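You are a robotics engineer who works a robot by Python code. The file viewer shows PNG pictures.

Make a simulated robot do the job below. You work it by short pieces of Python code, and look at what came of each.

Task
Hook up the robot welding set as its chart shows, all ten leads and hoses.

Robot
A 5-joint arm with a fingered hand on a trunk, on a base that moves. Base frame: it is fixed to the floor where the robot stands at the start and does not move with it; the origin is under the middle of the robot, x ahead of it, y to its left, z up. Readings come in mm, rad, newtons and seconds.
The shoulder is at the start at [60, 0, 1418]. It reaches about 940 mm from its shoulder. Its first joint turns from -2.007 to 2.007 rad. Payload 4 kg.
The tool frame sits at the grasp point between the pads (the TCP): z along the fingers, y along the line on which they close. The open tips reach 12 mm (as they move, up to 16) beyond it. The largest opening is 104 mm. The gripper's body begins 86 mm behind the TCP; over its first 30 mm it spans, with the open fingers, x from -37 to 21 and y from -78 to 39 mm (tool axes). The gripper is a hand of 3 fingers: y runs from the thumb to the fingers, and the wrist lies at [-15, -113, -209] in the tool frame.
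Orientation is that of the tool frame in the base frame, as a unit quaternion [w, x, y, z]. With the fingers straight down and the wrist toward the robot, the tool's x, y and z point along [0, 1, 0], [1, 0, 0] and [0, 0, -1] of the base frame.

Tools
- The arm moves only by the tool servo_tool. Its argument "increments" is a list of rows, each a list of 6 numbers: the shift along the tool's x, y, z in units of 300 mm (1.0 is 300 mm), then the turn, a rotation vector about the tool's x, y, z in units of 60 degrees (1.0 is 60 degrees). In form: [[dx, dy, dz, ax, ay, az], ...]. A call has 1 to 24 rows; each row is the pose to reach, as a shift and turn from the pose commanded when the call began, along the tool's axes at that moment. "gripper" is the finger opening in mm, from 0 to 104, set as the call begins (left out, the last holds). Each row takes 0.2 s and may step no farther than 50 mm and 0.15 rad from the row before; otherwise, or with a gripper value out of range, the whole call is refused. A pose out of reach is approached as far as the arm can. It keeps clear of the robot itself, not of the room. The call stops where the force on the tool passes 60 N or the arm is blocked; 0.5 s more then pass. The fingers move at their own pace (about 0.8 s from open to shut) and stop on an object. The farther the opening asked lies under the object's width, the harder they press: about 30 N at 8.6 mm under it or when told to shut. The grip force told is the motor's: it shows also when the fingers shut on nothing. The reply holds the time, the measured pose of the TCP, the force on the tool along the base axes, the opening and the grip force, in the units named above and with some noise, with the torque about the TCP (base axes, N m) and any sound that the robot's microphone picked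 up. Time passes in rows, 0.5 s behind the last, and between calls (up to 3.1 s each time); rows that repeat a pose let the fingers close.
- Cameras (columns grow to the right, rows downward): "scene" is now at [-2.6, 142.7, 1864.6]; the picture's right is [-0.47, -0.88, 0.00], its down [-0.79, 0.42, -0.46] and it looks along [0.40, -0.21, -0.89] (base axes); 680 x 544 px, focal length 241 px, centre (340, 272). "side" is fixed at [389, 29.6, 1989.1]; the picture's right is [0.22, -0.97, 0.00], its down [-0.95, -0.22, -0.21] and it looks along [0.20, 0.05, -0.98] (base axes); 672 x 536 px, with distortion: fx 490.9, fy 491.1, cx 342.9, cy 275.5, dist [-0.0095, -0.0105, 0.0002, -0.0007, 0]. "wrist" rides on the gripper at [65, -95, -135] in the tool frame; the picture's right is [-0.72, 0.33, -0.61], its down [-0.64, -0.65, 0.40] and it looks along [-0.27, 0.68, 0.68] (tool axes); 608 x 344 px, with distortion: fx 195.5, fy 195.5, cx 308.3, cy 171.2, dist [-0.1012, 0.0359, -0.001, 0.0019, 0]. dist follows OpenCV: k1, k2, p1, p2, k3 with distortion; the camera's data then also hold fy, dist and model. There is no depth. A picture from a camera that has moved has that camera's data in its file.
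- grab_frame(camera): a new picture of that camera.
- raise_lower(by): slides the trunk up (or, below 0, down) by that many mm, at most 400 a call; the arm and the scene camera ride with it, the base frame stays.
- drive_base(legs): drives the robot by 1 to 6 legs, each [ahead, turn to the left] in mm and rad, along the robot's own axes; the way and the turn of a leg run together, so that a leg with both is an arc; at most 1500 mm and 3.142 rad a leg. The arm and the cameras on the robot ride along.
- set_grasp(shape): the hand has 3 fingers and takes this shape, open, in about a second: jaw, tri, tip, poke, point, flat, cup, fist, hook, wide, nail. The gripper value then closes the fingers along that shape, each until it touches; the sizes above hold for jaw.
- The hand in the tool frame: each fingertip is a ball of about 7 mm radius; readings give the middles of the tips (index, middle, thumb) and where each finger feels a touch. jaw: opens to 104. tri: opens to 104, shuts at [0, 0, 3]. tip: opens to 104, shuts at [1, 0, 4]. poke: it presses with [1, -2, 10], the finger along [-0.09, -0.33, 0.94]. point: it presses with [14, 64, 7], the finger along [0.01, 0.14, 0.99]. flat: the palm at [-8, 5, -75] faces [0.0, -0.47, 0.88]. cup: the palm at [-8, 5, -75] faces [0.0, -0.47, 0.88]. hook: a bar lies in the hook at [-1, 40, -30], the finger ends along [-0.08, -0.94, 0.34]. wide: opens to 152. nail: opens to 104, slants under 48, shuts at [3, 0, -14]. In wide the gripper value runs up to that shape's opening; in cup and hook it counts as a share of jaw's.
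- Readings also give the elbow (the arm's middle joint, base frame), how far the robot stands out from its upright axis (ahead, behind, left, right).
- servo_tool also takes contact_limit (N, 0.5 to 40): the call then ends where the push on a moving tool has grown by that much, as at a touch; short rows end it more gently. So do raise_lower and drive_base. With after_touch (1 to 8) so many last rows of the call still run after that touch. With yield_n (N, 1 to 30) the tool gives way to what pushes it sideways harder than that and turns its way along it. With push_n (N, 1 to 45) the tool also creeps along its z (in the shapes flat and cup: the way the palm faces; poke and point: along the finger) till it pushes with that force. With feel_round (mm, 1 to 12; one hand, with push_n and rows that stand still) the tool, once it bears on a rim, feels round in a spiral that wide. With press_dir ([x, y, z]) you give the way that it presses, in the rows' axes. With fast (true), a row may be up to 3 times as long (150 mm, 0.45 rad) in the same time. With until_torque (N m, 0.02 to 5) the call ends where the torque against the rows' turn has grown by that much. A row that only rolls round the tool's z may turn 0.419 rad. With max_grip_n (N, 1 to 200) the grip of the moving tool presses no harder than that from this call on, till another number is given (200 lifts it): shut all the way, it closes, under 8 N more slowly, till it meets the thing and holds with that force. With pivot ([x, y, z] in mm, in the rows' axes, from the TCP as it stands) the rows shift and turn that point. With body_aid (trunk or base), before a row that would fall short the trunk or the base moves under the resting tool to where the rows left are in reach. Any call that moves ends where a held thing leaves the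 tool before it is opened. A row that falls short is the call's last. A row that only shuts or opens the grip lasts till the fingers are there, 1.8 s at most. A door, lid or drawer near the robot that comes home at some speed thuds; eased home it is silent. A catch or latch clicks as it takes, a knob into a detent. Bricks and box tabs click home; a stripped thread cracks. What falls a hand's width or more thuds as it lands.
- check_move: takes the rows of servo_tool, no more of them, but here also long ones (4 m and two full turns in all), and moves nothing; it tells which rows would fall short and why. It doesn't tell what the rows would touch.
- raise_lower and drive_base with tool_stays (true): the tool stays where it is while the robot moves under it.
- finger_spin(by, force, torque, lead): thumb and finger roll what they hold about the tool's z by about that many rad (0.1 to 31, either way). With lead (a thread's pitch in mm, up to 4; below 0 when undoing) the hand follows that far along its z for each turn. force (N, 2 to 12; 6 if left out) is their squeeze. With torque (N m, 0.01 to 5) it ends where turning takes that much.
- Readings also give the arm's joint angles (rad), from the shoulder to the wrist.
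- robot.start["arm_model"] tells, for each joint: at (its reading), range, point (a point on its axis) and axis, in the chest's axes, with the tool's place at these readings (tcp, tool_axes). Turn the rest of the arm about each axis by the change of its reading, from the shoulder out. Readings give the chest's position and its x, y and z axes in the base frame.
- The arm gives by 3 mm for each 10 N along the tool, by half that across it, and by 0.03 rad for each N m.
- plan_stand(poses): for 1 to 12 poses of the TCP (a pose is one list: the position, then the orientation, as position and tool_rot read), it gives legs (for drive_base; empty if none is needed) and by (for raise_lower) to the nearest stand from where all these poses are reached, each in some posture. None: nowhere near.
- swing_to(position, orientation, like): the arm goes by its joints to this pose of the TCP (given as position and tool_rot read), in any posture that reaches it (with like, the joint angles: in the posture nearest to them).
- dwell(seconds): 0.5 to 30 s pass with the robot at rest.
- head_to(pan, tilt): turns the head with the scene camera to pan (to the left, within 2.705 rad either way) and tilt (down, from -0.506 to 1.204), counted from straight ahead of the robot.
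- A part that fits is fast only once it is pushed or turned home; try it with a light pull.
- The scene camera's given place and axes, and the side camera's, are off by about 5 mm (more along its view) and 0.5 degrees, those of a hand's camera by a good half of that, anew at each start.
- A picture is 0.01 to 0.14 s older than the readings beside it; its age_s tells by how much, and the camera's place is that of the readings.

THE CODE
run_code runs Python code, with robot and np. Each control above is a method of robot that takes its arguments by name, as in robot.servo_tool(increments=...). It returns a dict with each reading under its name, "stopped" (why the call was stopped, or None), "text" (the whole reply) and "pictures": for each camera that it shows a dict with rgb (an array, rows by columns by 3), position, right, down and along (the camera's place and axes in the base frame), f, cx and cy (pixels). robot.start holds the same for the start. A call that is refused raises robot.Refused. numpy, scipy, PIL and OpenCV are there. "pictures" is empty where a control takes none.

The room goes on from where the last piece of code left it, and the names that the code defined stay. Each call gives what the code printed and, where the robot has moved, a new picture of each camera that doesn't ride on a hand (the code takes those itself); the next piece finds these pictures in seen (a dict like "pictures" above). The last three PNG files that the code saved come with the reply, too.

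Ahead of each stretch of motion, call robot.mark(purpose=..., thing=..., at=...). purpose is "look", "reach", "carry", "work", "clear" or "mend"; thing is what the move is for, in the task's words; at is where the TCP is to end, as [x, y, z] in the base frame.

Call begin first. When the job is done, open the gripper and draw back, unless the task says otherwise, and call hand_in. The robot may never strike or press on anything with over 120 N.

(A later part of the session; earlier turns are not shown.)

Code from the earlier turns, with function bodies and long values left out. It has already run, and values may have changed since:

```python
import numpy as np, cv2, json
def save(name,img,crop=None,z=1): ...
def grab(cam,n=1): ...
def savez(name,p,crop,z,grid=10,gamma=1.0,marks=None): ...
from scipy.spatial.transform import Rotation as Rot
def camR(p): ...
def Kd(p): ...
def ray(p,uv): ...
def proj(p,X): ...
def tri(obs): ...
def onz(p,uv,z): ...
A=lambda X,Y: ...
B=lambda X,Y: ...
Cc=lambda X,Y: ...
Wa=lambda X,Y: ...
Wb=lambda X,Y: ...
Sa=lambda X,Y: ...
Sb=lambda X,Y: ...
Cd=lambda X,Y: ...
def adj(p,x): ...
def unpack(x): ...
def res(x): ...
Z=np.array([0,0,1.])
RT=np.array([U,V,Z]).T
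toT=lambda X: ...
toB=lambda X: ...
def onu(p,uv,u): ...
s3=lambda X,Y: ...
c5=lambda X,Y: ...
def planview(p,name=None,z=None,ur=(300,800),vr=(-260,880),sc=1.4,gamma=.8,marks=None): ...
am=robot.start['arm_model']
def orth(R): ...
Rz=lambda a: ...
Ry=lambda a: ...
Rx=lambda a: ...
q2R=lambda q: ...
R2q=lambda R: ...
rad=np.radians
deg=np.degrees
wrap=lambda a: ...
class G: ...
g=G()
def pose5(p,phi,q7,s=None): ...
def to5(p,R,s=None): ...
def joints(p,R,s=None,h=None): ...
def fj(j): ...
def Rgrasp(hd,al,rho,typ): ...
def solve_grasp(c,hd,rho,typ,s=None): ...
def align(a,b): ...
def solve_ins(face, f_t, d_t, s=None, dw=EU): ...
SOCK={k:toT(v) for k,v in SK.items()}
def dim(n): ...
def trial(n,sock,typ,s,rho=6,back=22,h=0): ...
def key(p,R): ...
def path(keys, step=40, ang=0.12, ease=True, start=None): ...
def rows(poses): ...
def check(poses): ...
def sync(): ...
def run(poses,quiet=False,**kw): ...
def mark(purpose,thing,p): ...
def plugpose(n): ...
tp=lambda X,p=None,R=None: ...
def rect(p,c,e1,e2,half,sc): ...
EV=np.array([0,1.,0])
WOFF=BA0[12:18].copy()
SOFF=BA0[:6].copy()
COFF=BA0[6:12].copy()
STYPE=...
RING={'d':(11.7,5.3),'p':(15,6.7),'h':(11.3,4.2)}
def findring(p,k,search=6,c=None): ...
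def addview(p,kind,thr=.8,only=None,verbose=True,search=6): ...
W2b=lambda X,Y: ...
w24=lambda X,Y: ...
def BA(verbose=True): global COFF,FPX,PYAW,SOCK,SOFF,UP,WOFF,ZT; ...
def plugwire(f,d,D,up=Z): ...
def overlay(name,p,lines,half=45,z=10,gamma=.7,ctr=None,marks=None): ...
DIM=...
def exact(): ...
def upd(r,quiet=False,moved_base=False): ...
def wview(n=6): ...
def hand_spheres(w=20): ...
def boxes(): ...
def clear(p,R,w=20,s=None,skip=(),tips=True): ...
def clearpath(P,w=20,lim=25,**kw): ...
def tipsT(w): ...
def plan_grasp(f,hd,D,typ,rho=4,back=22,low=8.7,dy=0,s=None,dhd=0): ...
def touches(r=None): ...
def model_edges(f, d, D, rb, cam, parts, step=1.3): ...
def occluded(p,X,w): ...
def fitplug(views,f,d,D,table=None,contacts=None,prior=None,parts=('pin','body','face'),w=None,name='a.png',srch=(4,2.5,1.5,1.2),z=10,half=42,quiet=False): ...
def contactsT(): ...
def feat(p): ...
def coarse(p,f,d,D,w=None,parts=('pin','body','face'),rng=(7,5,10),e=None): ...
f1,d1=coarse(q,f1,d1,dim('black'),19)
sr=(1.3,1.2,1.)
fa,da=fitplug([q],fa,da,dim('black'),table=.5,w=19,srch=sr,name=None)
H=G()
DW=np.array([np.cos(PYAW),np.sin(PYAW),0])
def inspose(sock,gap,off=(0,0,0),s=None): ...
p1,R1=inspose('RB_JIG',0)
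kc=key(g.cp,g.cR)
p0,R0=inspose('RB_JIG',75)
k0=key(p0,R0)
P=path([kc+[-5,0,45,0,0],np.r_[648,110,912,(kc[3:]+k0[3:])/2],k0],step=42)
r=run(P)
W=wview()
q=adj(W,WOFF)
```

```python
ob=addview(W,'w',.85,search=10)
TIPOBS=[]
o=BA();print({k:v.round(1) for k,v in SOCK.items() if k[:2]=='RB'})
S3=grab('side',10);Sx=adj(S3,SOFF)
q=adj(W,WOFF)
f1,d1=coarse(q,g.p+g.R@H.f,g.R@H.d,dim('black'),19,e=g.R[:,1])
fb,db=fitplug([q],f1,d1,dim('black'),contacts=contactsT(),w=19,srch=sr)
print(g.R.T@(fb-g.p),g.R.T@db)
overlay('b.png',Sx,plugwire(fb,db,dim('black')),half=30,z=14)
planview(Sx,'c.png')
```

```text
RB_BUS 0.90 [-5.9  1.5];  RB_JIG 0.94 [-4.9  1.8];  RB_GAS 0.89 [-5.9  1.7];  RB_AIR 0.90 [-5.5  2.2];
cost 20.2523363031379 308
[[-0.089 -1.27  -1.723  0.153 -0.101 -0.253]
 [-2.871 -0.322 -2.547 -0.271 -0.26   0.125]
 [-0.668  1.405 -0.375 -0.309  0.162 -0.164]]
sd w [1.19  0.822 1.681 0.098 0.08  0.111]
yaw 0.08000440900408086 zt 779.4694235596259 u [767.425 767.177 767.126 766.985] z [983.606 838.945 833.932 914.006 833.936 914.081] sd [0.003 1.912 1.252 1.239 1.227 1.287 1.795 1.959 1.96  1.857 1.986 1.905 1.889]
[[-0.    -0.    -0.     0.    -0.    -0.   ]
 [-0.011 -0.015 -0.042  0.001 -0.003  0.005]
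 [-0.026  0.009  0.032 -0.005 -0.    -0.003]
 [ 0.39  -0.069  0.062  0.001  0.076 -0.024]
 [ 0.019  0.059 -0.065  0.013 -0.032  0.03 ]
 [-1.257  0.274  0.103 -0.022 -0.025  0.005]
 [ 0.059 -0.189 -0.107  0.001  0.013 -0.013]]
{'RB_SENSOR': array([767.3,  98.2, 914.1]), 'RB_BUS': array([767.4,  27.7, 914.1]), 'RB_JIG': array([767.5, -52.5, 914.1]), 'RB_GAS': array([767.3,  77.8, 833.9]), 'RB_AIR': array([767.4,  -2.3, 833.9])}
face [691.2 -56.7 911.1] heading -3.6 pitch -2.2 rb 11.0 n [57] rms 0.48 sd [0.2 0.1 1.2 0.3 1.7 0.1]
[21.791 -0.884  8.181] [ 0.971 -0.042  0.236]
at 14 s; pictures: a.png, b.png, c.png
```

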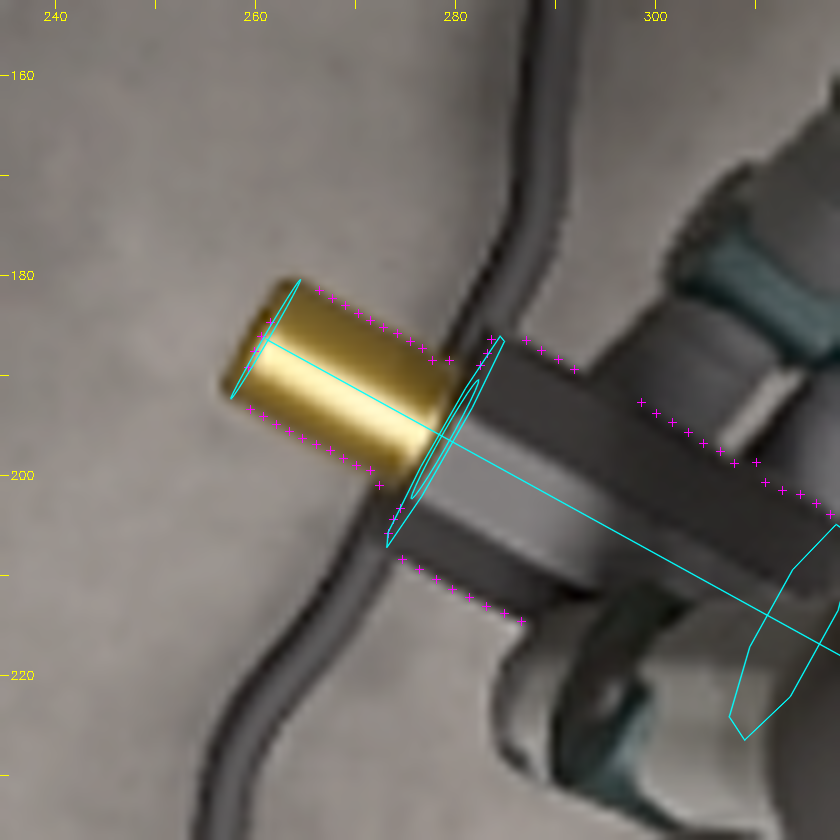

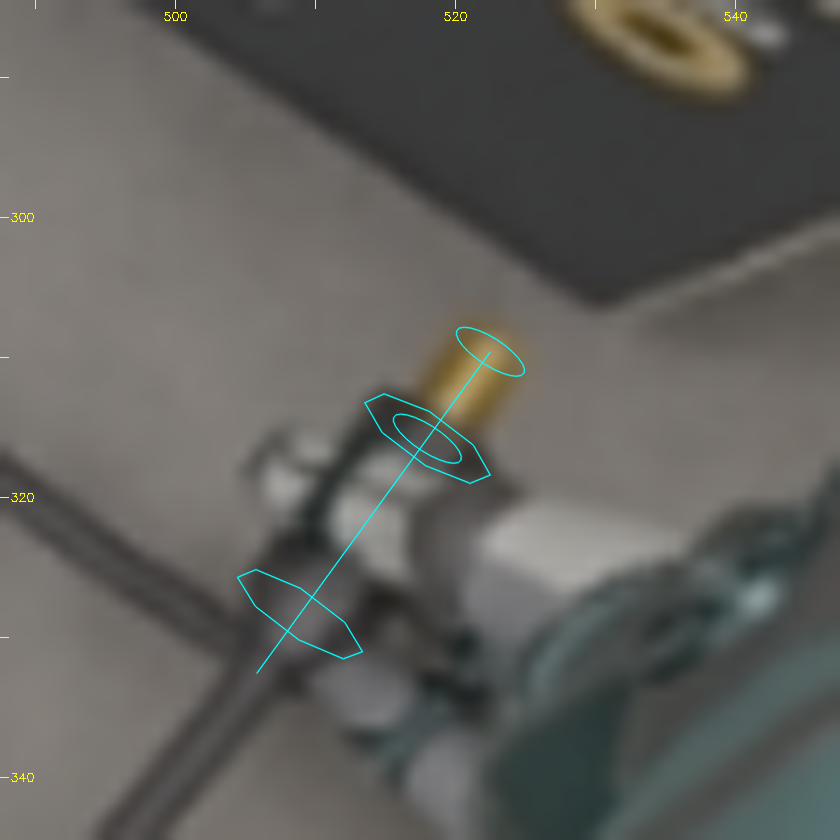

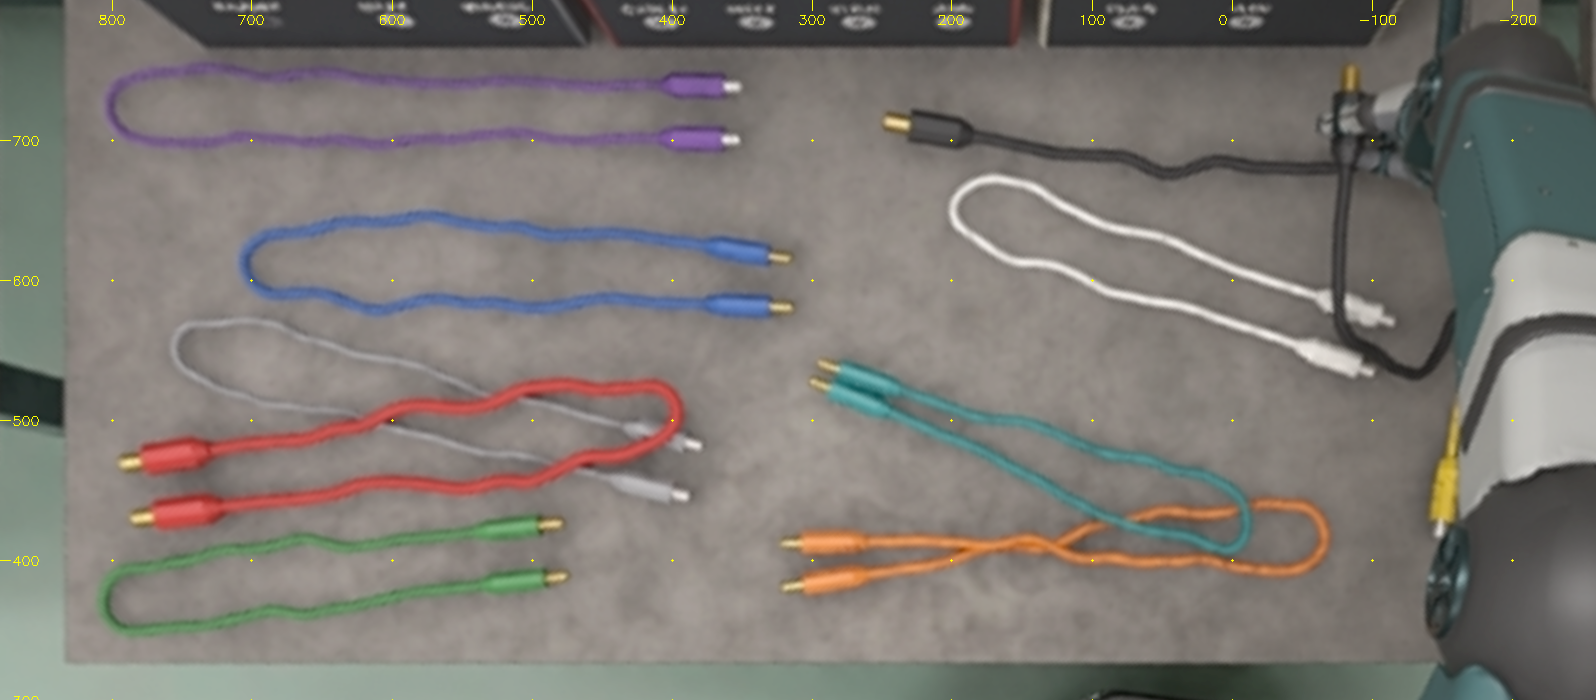

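```python
ZT=779.2;DW=np.array([np.cos(PYAW),np.sin(PYAW),0]);DIM['p']['pin']=18.5
def setH(f,d):H.f=g.R.T@(f-g.p);H.d=g.R.T@d
def plugnow():return g.p+g.R@H.f,g.R@H.d
def report(sock):
    f,d=plugnow();t=f+dim(H.n)['pin']*d
    print('tip-socket',(t-SOCK[sock]).round(1),'face gap %.1f'%((SOCK[sock]-f)@DW),'yaw %.1f pitch %.1f'%(deg(np.arctan2(d[1],d[0])-PYAW),deg(np.arcsin(d[2]))))
setH(fb,db);sync()
p0,R0=inspose('RB_JIG',23);P=path([key(p0,R0)],step=22)
print(len(P),clearpath(P,19,40))
r=run(P);report('RB_JIG')
W=wview();q=adj(W,WOFF)
fb,db=fitplug([q],*plugnow(),dim('black'),contacts=contactsT(),w=19,srch=sr,name=None)
def ringwire(k):
    a=np.linspace(0,2*np.pi,33);c=np.outer(np.cos(a),EV)+np.outer(np.sin(a),Z);return [SOCK[k]+c*r for r in RING[STYPE[k]]]
overlay('a.png',q,plugwire(fb,db,dim('black'))+ringwire('RB_JIG'),half=42,z=10)
S3=grab('side',10);Sx=adj(S3,SOFF)
overlay('b.png',Sx,plugwire(fb,db,dim('black'))+ringwire('RB_JIG'),half=30,z=14)
savez('c.png',W,(0,0,608,344),2,grid=20,gamma=.7)
```

```text
5 {'RB': (32.6, 0, 4)}
t 15.3 p [720.5 -53.4 916.2] F [-0.6  0.1 -1.4] open 15.7 grip 21.0 stop None ['touch: [[5.4, 9.7, 3.2], [-11.9, 11.1, 2.6], [-0.4, -11.6, 2.4]]', "joints allow a turn about the tool's z of: [0.175, -0.175]"]
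   off [0.3 0.1 1. ] [ 0.02  0.04 -0.14]
tip-socket [-4.2  0.   1. ] face gap 22.7 yaw -0.1 pitch -0.0
face [745.7 -52.6 916.3] heading 0.1 pitch 2.5 rb 11.0 n [60] rms 0.61 sd [0.2 0.1 0.7 0.3 0.  0.1]
at 15 s; pictures: scene, side, a.png, b.png, c.png
```

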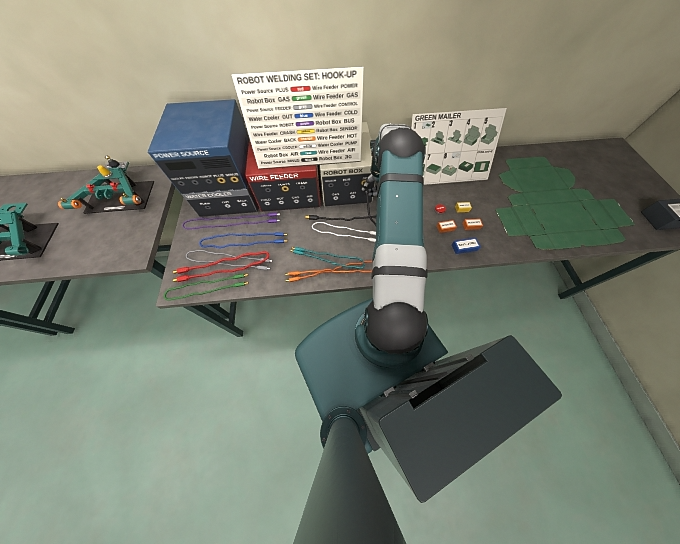

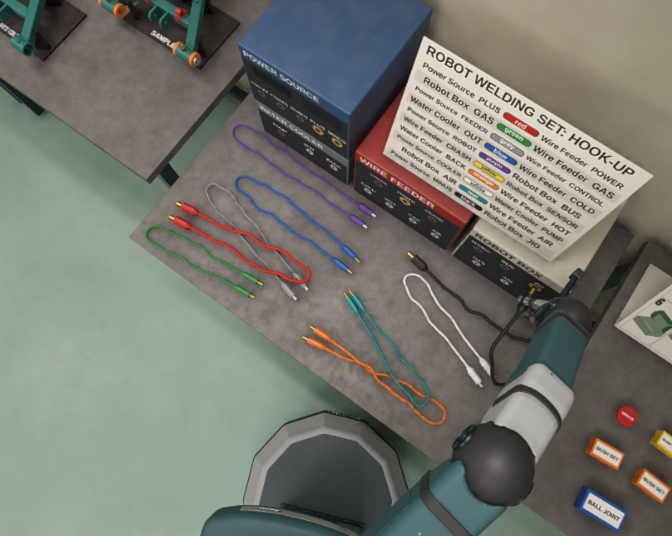

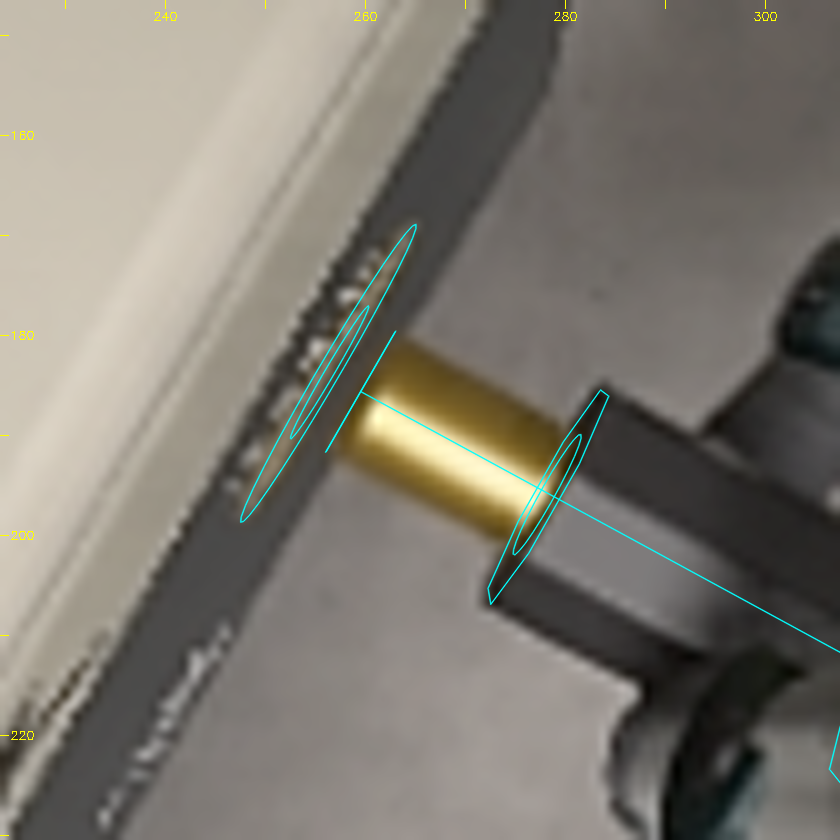

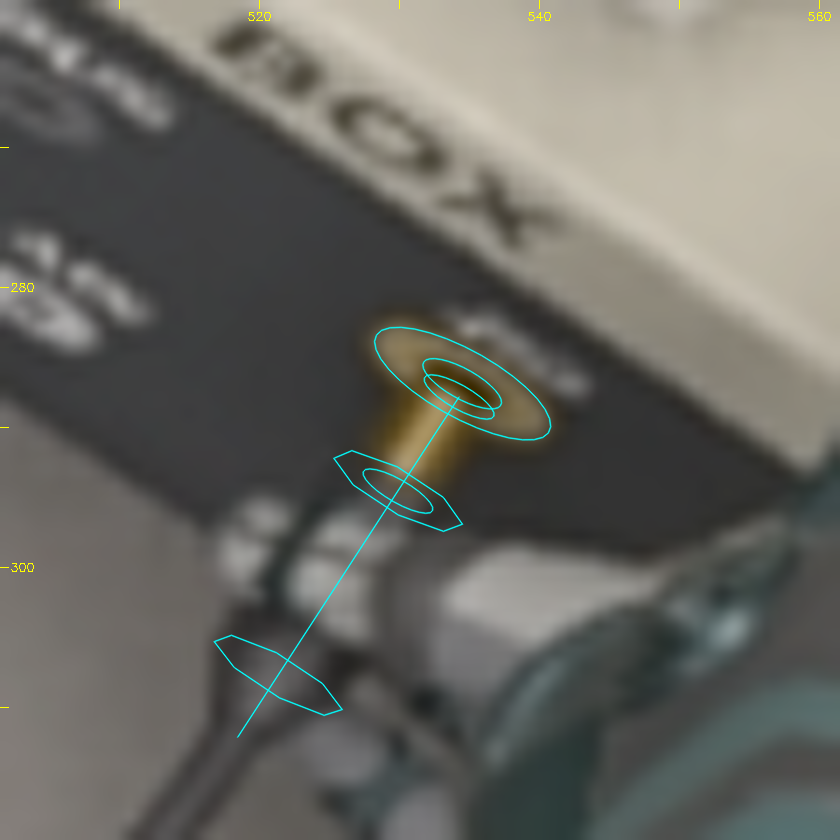

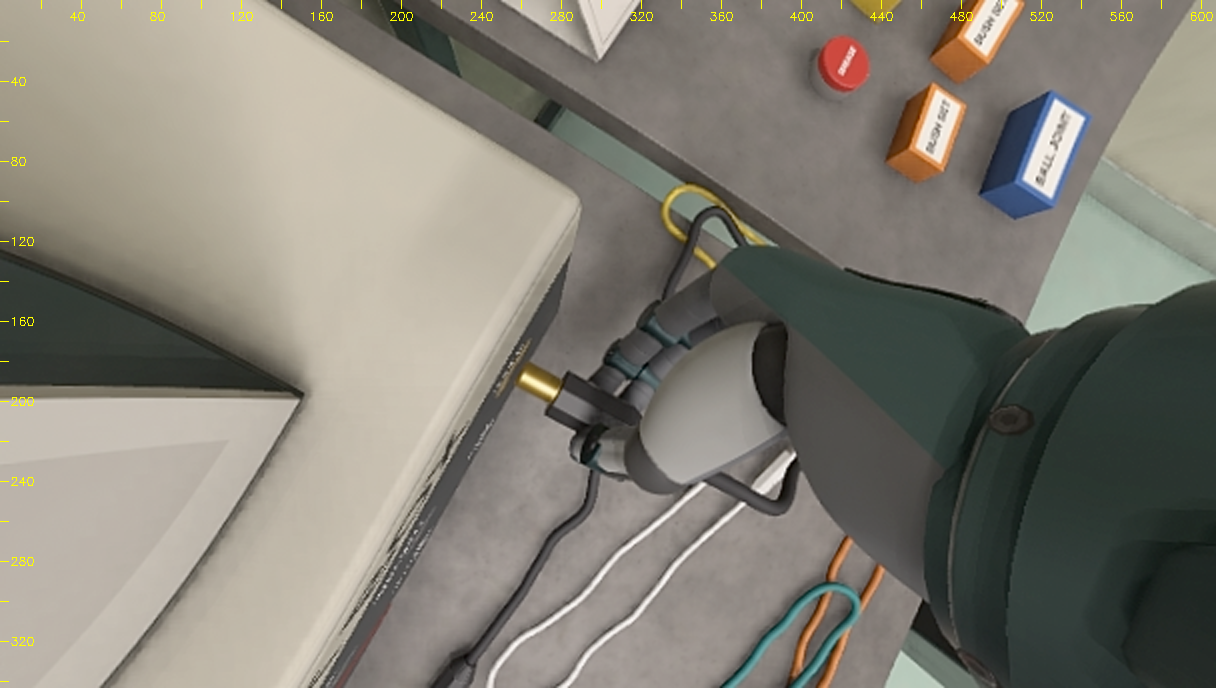

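```python
def line(gaps,sock,off=(0,0,0)):return [inspose(sock,x,np.array(off,float)) for x in gaps]
sync()
mark('work','black lead',inspose('RB_JIG',0)[0])
r=run(line([20.5,18,15,12,9,6,3,0,-2,-4],'RB_JIG',(0,0,-.7)),contact_limit=14);report('RB_JIG');print(r['text'])
S3=grab('side',10);Sx=adj(S3,SOFF)
overlay('b.png',Sx,plugwire(*plugnow(),dim('black'))+ringwire('RB_JIG'),half=30,z=14)
W=wview();q=adj(W,WOFF);overlay('a.png',q,plugwire(*plugnow(),dim('black'))+ringwire('RB_JIG'),half=42,z=10)
```

```text
t 17.5 p [733.1 -55.9 911.4] F [-6.4 -0.9 -0.8] open 14.2 grip 30.0 stop stopped in row 9: the force on the tool changed by as much as was asked; the commanded pose now lies on the row's line, as far along as the tool got ['touch: [[12.3, 7.5, 2.9], [-10.9, 12.2, 3.7], [-2.9, -11.4, 2.8]]', "joints allow a turn about the tool's z of: [0.175, -0.175]", "stopped in row 9: the force on the tool changed by as much as was asked; the commanded pose now lies on the row's line, as far along as the tool got"]
tip-socket [ 6.6 -2.  -5.2] face gap 11.9 yaw 0.2 pitch -0.8
t: 17.5
position: [657.4, -329.3, 911.4]
tool_rot: [-0.284, 0.915, -0.239, 0.159]
ft_force: [-6.3, 1.6, -0.8]
wrist_torque: [0.04, 0.08, -0.15]
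gripper_width: 14.2
finger_force: 30.0
shape: jaw
fingertips: [[13.9, 11.7, 2.9], [-10.3, 15.9, 3.8], [-2.3, -14.3, 1.3]]
touch: [[12.3, 7.5, 2.9], [-10.9, 12.2, 3.7], [-2.9, -11.4, 2.8]]
joint angles: [0.557, 1.189, 0.0, 1.051, 0.0, 0.749, 1.578]
elbow: [338.5, -173.0, 1333.8]
joints allow a turn about the tool's z of: [0.175, -0.175]
trunk travel left (down, up): [-753.0, 237.0]
robot x, y, heading: [1.2, -2.5, -0.003]
stands out: [705.0, 286.0, 326.0, 406.0]
chest position: [0.3, 0.4, 1239.9]
chest axes: [[1.0, 0.0, 0.0005], [0.0, 1.0, -0.0001], [-0.0005, 0.0001, 1.0]]
head pan, tilt: [-0.489, 1.098]
stopped in row 9: the force on the tool changed by as much as was asked; the commanded pose now lies on the row's line, as far along as the tool got
at 17 s; pictures: scene, side, b.png, a.png
```

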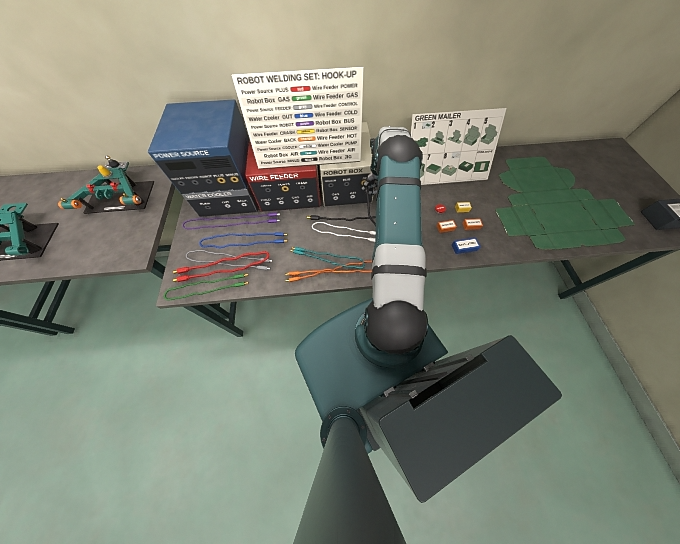

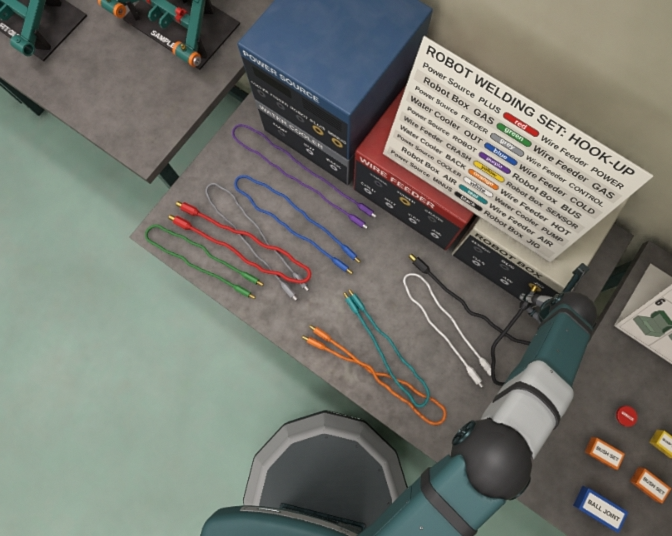

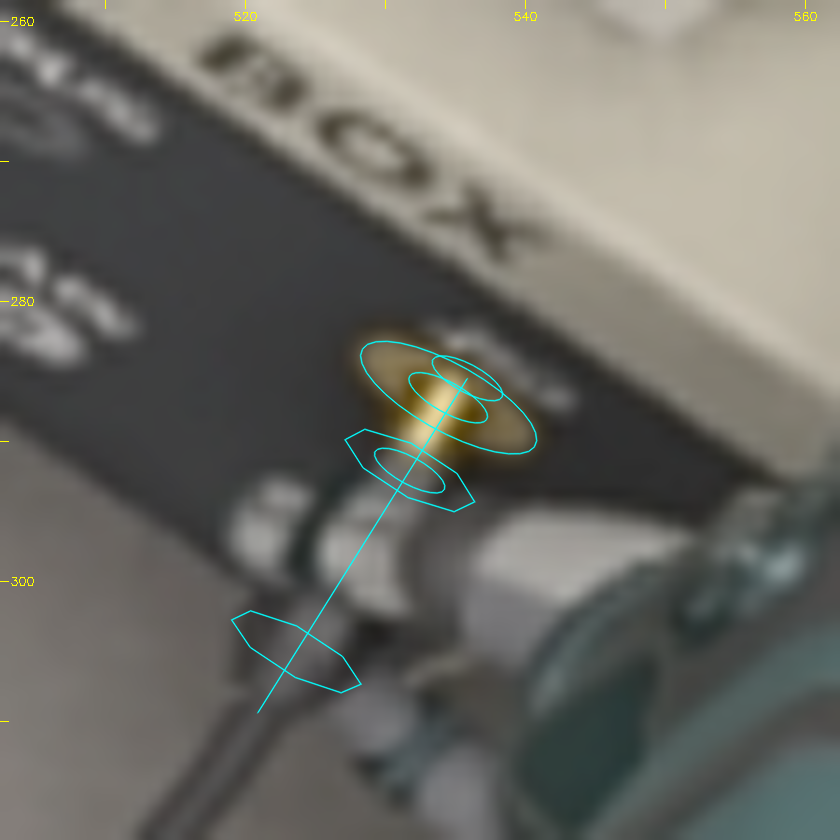

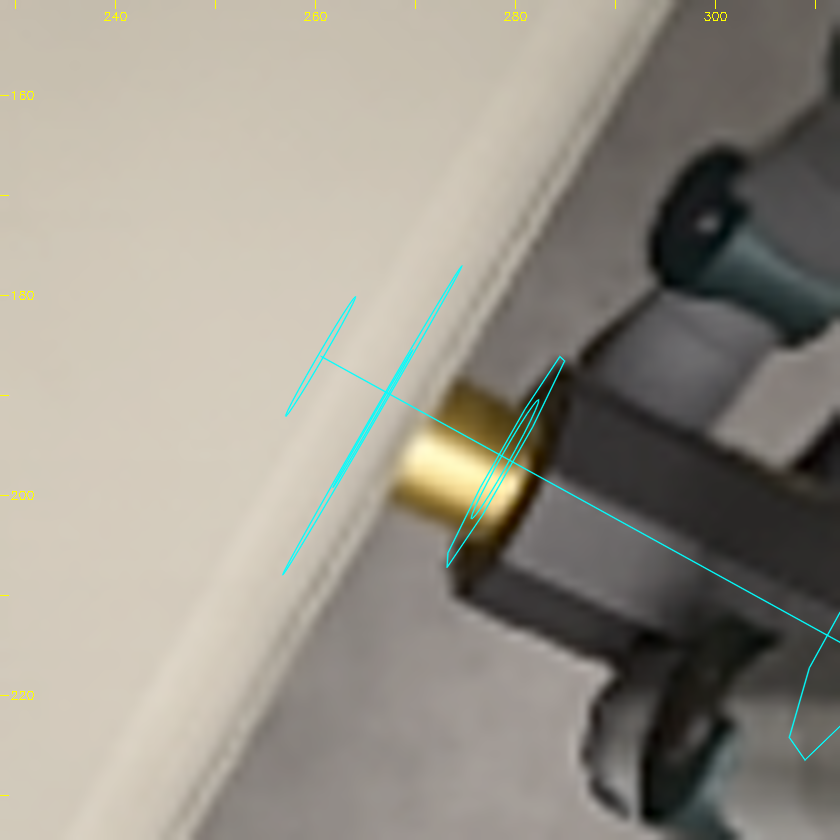

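```python
print(g.p,g.r['position'],toT(g.r['wrist_torque']))
f0_,d0_=plugnow()
d1=Rot.from_rotvec(-EV*rad(12)).apply(d0_);f1=f0_+[-1,1,3]
f1,d1=coarse(q,f1,d1,dim('black'),15,e=EV,parts=('body','face'),rng=(4,4,8))
fb,db=fitplug([q],f1,d1,dim('black'),contacts=contactsT(),w=15,srch=sr,parts=('body','face'))
print('tip',fb+18.5*db-SOCK['RB_JIG'],[np.linalg.norm(np.cross(c_-fb,db)).round(1) for c_ in contactsT()])
overlay('b.png',Sx,plugwire(fb,db,dim('black'))+ringwire('RB_JIG'),half=30,z=14)
C3=grab('scene',10);overlay('c.png',adj(C3,COFF),plugwire(fb,db,dim('black'))+ringwire('RB_JIG'),half=25,z=16)
```

```text
[732.521 -56.269 911.767] [657.4, -329.3, 911.4] [ 0.007  0.089 -0.15 ]
face [754.4 -53.3 915.6] heading 4.4 pitch 12.1 rb 10.8 n [32] rms 0.53 sd [0.3 0.3 1.9 0.7 3.4 0.1]
tip [4.887 0.575 5.336] [np.float64(10.7), np.float64(10.5), np.float64(11.3)]
at 17 s; pictures: a.png, b.png, c.png
```

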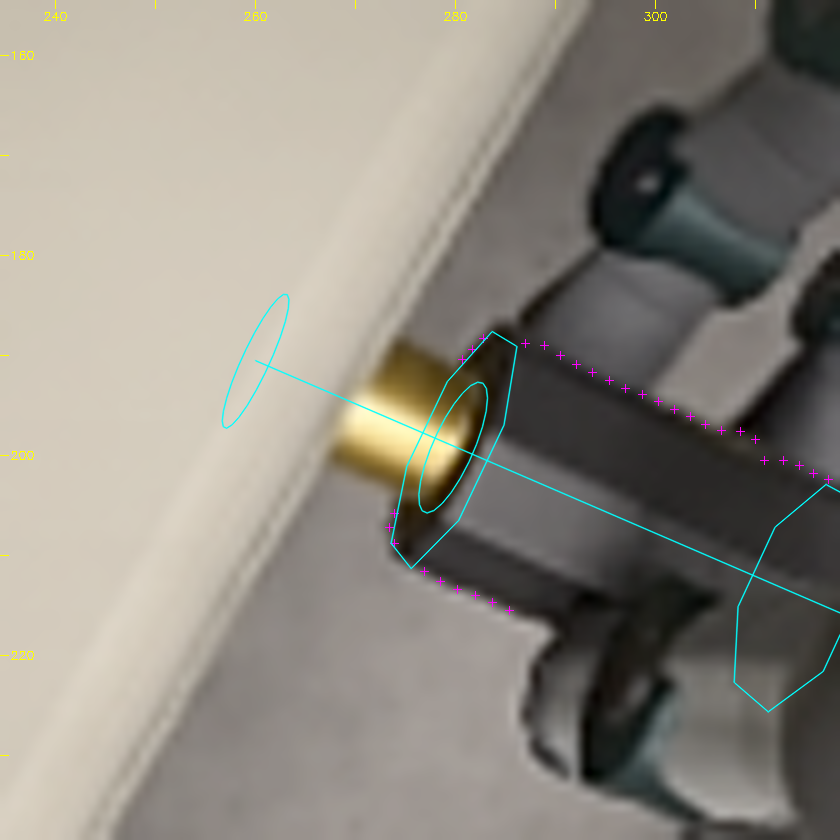

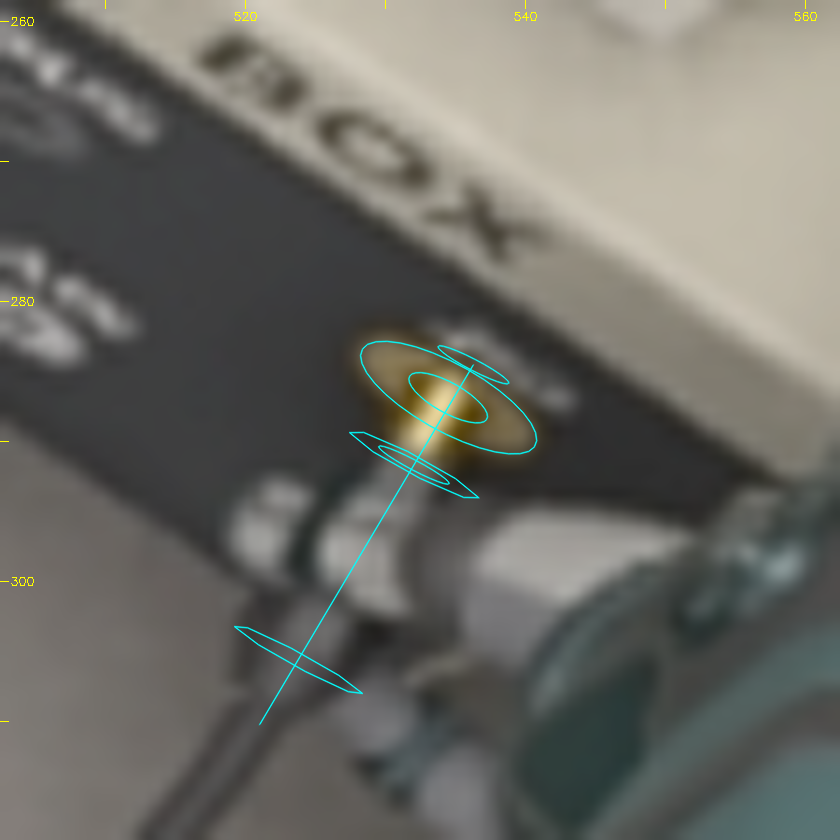

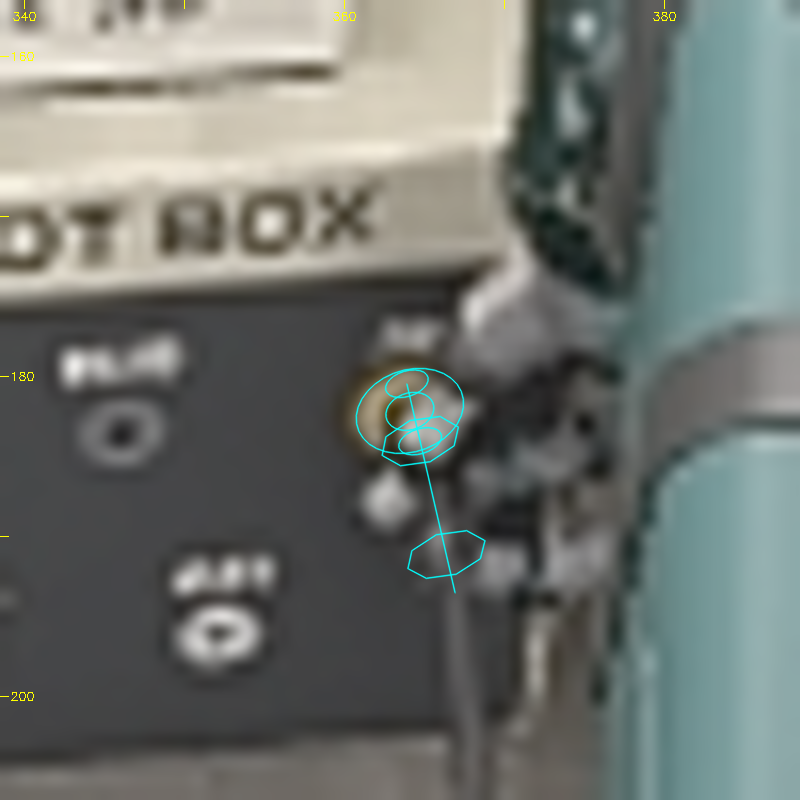

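```python
for l in g.log[1:]:
    p_,R_=toT(l['position']),RT.T@q2R(l['tool_rot'])
    print(l['t'],p_.round(1),np.array(l['joint angles'])[[0,1,3,5,6]],'F',toT(l['ft_force']).round(1),'T',toT(l['wrist_torque']).round(2),l['chest position'],l['chest axes'][0],l['robot x, y, heading'])
def fk(q,chest,axes):
    R=np.eye(3);t=np.zeros(3)
    for i in(0,1,3,5,6):
        ax=np.array(am['axis'][i]);Ri=Rot.from_rotvec(ax/np.linalg.norm(ax)*(q[i]-am['at'][i])).as_matrix();pt=np.array(am['point'][i])
        t=R@(pt-Ri@pt)+t;R=R@Ri
    Cx_=orth(np.array(axes).T);return toT(np.array(chest)+Cx_@(R@am['tcp']+t))
for l in g.log[1:]:print(fk(l['joint angles'],l['chest position'],l['chest axes'])-toT(l['position']))
for gp in (23,12,9,6):print(gp,fj(joints(*inspose('RB_JIG',gp))),[round(joints(*inspose('RB_JIG',gp))[k],3) for k in('j2','j4','j6')])
```

```text
3.1 [ 654.3  252.2 1057.9] [ 0.065  1.054  1.639 -0.3    0.375] F [-0.6 -0.2  0.1] T [ 0.01  0.01 -0.02] [-1.3, 0.2, 1418.0] [1.0, 0.0, 0.0] [1.1, -2.5, -0.003]
5.9 [652.6 250.7 878.5] [ 0.065  1.058  1.639 -0.304  0.374] F [ 0.2 -0.6 -0.1] T [-0.01 -0.03  0.  ] [0.9, -0.3, 1240.5] [1.0, 0.0, -0.0001] [1.1, -2.5, -0.003]
7.5 [666.3 260.9 799.8] [ 0.061  1.29   1.449 -0.379  0.365] F [-3.5  3.2 20.7] T [-0.2  -0.71  0.1 ] [-2.5, 0.1, 1240.0] [1.0, 0.0006, 0.002] [1.1, -2.5, -0.003]
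8.8 [652.9 258.9 795.2] [ 0.054  1.285  1.485 -0.387  0.377] F [ 0.9 -1.5  7.5] T [-0.08 -0.01  0.04] [0.4, -1.6, 1241.5] [1.0, -0.0004, 0.0004] [1.1, -2.5, -0.003]
9.5 [650.1 260.8 794.4] [ 0.051  1.281  1.491 -0.384  0.38 ] F [ 0.3 -0.5  1.7] T [-0.   -0.02 -0.01] [0.6, -1.5, 1241.4] [1.0, 0.0001, 0.0002] [1.1, -2.5, -0.003]
13.8 [668.1 -58.1 913.9] [0.574 1.012 1.412 0.588 1.627] F [-0.2 -0.4 -1.1] T [ 0.03 -0.07 -0.04] [-0.7, 0.2, 1239.6] [1.0, 0.0, -0.0001] [1.1, -2.5, -0.003]
15.3 [720.5 -53.4 916.2] [0.557 1.131 1.159 0.684 1.581] F [-0.6  0.1 -1.4] T [ 0.01 -0.01 -0.02] [-0.8, 0.1, 1239.6] [1.0, 0.0, 0.0] [1.1, -2.5, -0.003]
17.5 [733.1 -55.9 911.4] [0.557 1.189 1.051 0.749 1.578] F [-6.4 -0.9 -0.8] T [ 0.01  0.09 -0.15] [0.3, 0.4, 1239.9] [1.0, 0.0, 0.0005] [1.2, -2.5, -0.003]
[-0.64  -0.643  0.918]
[2.672 0.947 0.727]
[ 0.194 -2.448  1.646]
[ 1.374 -1.707 -0.045]
[ 1.74  -1.877  0.88 ]
[-1.306  0.581  0.045]
[-0.457 -1.894 -1.006]
[ 0.079 -0.653 -0.441]
23 D623 r615 radial-10 j1 -32 j2 1.13 j4 1.16 j6 0.69 roll90 pitch80 [np.float64(1.131), np.float64(1.158), np.float64(0.686)]
12 D633 r626 radial-9 j1 -32 j2 1.16 j4 1.09 j6 0.72 roll91 pitch80 [np.float64(1.164), np.float64(1.087), np.float64(0.723)]
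9 D636 r629 radial-9 j1 -32 j2 1.17 j4 1.07 j6 0.73 roll91 pitch80 [np.float64(1.174), np.float64(1.067), np.float64(0.734)]
6 D639 r632 radial-9 j1 -32 j2 1.18 j4 1.05 j6 0.74 roll91 pitch80 [np.float64(1.184), np.float64(1.047), np.float64(0.744)]
at 17 s; pictures: none, as the robot has not moved
```

```python
sync();mark('mend','black lead',g.p+[0,2,6])
r=run([(g.cp+o,g.cR) for o in np.array([[-1.5,.3,1.5],[-3,.6,3],[-3.5,1,4.5]])]);print(toT(r['wrist_torque']),r['fingertips'])
W=wview();q=adj(W,WOFF)
f1,d1=coarse(q,fb,Rot.from_rotvec(EV*rad(6)).apply(db),dim('black'),15,e=EV,parts=('body','face'),rng=(3,4,6))
fb,db=fitplug([q],f1,d1,dim('black'),contacts=contactsT(),w=15,srch=sr,parts=('body','face'))
print(g.p,'tip',fb+18.5*db-SOCK['RB_JIG'],[np.linalg.norm(np.cross(c_-fb,db)).round(1) for c_ in contactsT()])
S3=grab('side',10);Sx=adj(S3,SOFF)
overlay('b.png',Sx,plugwire(fb,db,dim('black'))+ringwire('RB_JIG'),half=30,z=14)
```

```text
t 18.5 p [732.5 -53.1 917.4] F [-2.5  1.7 -3.1] open 14.7 grip 29.8 stop None ['touch: [[9.2, 9.9, 3.4], [-10.8, 10.2, 1.7], [0.1, -11.5, 3.3]]', "joints allow a turn about the tool's z of: [0.175, -0.175]"]
   off [3.  3.2 0.6] [-0.22 -0.66  0.19]
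[ 0.005  0.013 -0.01 ] [[9.8, 13.0, 4.0], [-10.6, 13.4, 1.5], [-0.2, -15.9, 2.2]]
face [754.7 -50.7 915.3] heading -1.4 pitch 0.3 rb 11.0 n [32] rms 0.58 sd [0.4 0.2 2.2 0.8 4.3 0.1]
[732.008 -52.106 916.9  ] tip [5.714 1.322 1.266] [np.float64(10.7), np.float64(10.6), np.float64(10.9)]
at 19 s; pictures: scene, side, a.png, b.png
```

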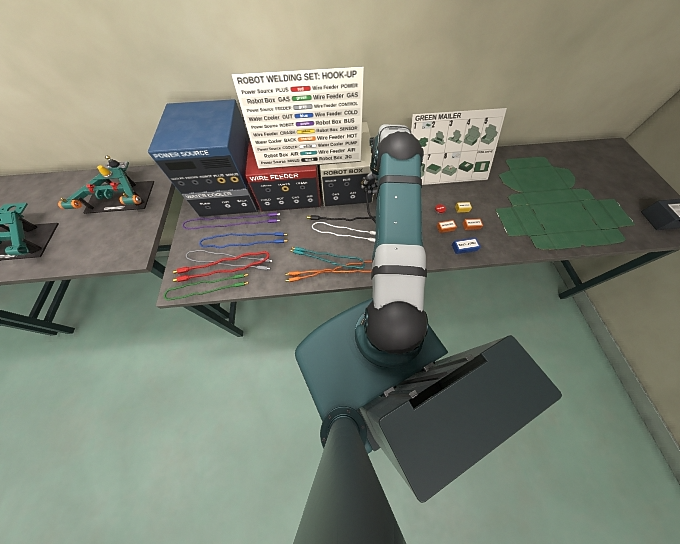

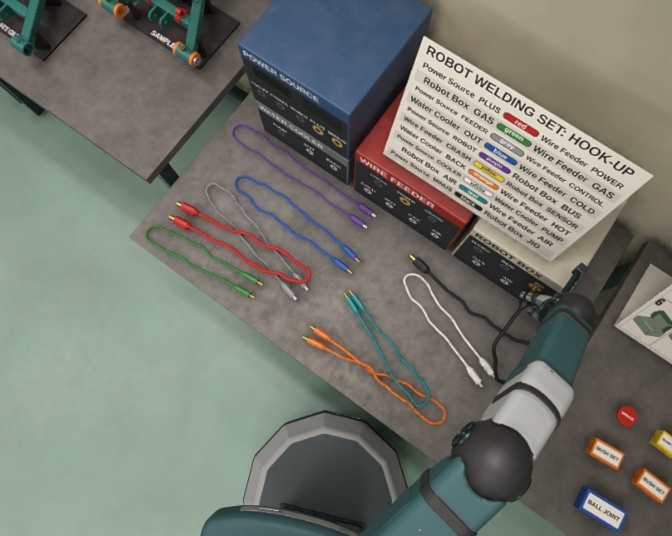

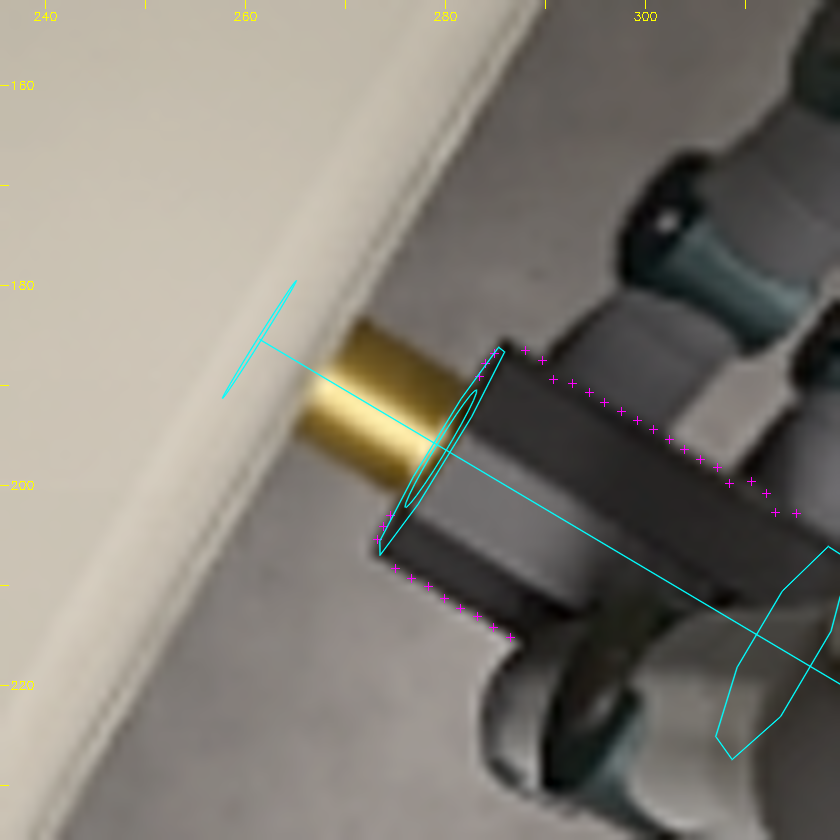

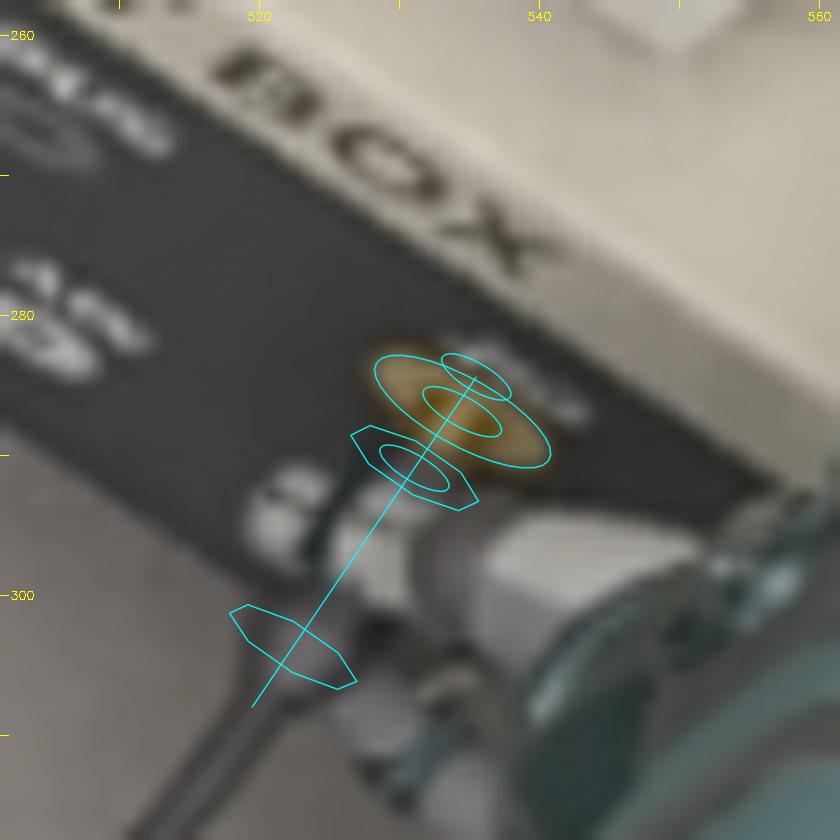

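```python
setH(fb,db);tgt=g.p+[0,.3,-.8];mark('work','black lead',g.p+[13,0,0])
for i in range(6):
    sync();F0=g.F.copy();e=(tgt-g.p)*[0,.7,.7]
    r=run([(g.cp+e+[3.5,0,1.2],g.cR)],quiet=True)
    W=wview(3);q=adj(W,WOFF)
    f1,d1=coarse(q,*plugnow(),dim('black'),15,e=EV,parts=('body','face'),rng=(3,4,6))
    fb,db=fitplug([q],f1,d1,dim('black'),contacts=contactsT(),w=15,srch=sr,parts=('body','face'),quiet=True,name='a.png');setH(fb,db)
    print(g.p.round(1),'F',g.F.round(1),r['finger_force'],r['fingertips'],[l for l in r['text'].split('\n') if 'sound' in l or 'click' in l]);report('RB_JIG')
    if g.F[0]<-20 or abs(db[2])>.15 or (SOCK['RB_JIG']-fb)[0]<1:break
print(r['text'])
```

```text
[734.4 -52.3 919.4] F [-4.8 -0.1 -4.2] 29.9 [[9.5, 13.8, 3.9], [-12.1, 13.4, 2.8], [-0.2, -15.9, 2.2]] []
tip-socket [ 8.1  1.1 -0.3] face gap 10.3 yaw -1.8 pitch -4.8
[738.5 -51.1 918.3] F [-4.4  2.2 -1.6] 30.3 [[4.9, 14.0, 4.0], [-11.0, 14.5, 3.2], [-0.7, -15.9, 3.1]] []
tip-socket [10.9  0.7  0.7] face gap 7.6 yaw -4.2 pitch -2.6
[739.2 -52.  917.3] F [-11.3   1.3  -0.8] 30.6 [[5.4, 13.4, 3.8], [-11.0, 14.5, 3.2], [0.1, -15.5, 3.0]] []
tip-socket [10.9  0.6  3.4] face gap 7.6 yaw -2.6 pitch 3.1
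[740.3 -51.1 916.9] F [-14.8   0.8  -3.4] 29.7 [[5.4, 13.4, 3.8], [-11.1, 15.2, 3.7], [-1.0, -16.0, 3.3]] []
tip-socket [8.5 2.4 2.1] face gap 10.0 yaw -1.2 pitch 1.7
[745.5 -53.  918.6] F [-14.2   0.4  -4.2] 29.2 [[5.4, 13.4, 3.8], [-11.1, 15.2, 3.7], [-1.0, -16.0, 3.3]] []
tip-socket [5.7 1.2 2.5] face gap 12.8 yaw -0.1 pitch -1.3
[745.5 -53.4 915.7] F [-17.2  -0.1  -1.5] 29.4 [[5.4, 13.4, 3.8], [-11.1, 15.2, 3.7], [-2.0, -15.2, 2.0]] []
tip-socket [ 3.   0.8 -0.3] face gap 15.4 yaw 0.2 pitch 1.0
t: 22.1
position: [671.5, -332.9, 917.1]
tool_rot: [-0.284, 0.916, -0.234, 0.158]
ft_force: [-16.0, 6.4, -1.5]
wrist_torque: [0.07, 0.09, 0.0]
gripper_width: 14.5
finger_force: 29.4
shape: jaw
fingertips: [[5.4, 13.4, 3.8], [-11.1, 15.2, 3.7], [-2.0, -15.2, 2.0]]
touch: [[6.3, 10.4, 2.4], [-11.4, 10.8, 3.7], [-2.0, -11.2, 2.9]]
joint angles: [0.55, 1.225, 0.0, 0.96, 0.0, 0.801, 1.576]
elbow: [342.0, -172.9, 1321.0]
joints allow a turn about the tool's z of: [0.175, -0.175]
trunk travel left (down, up): [-753.0, 237.0]
robot x, y, heading: [1.0, -2.5, -0.003]
stands out: [717.0, 286.0, 326.0, 408.0]
chest position: [-1.8, 1.4, 1240.1]
chest axes: [[1.0, -0.0002, 0.0015], [0.0002, 1.0, -0.0006], [-0.0015, 0.0006, 1.0]]
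head pan, tilt: [-0.489, 1.098]
at 22 s; pictures: scene, side, a.png
```

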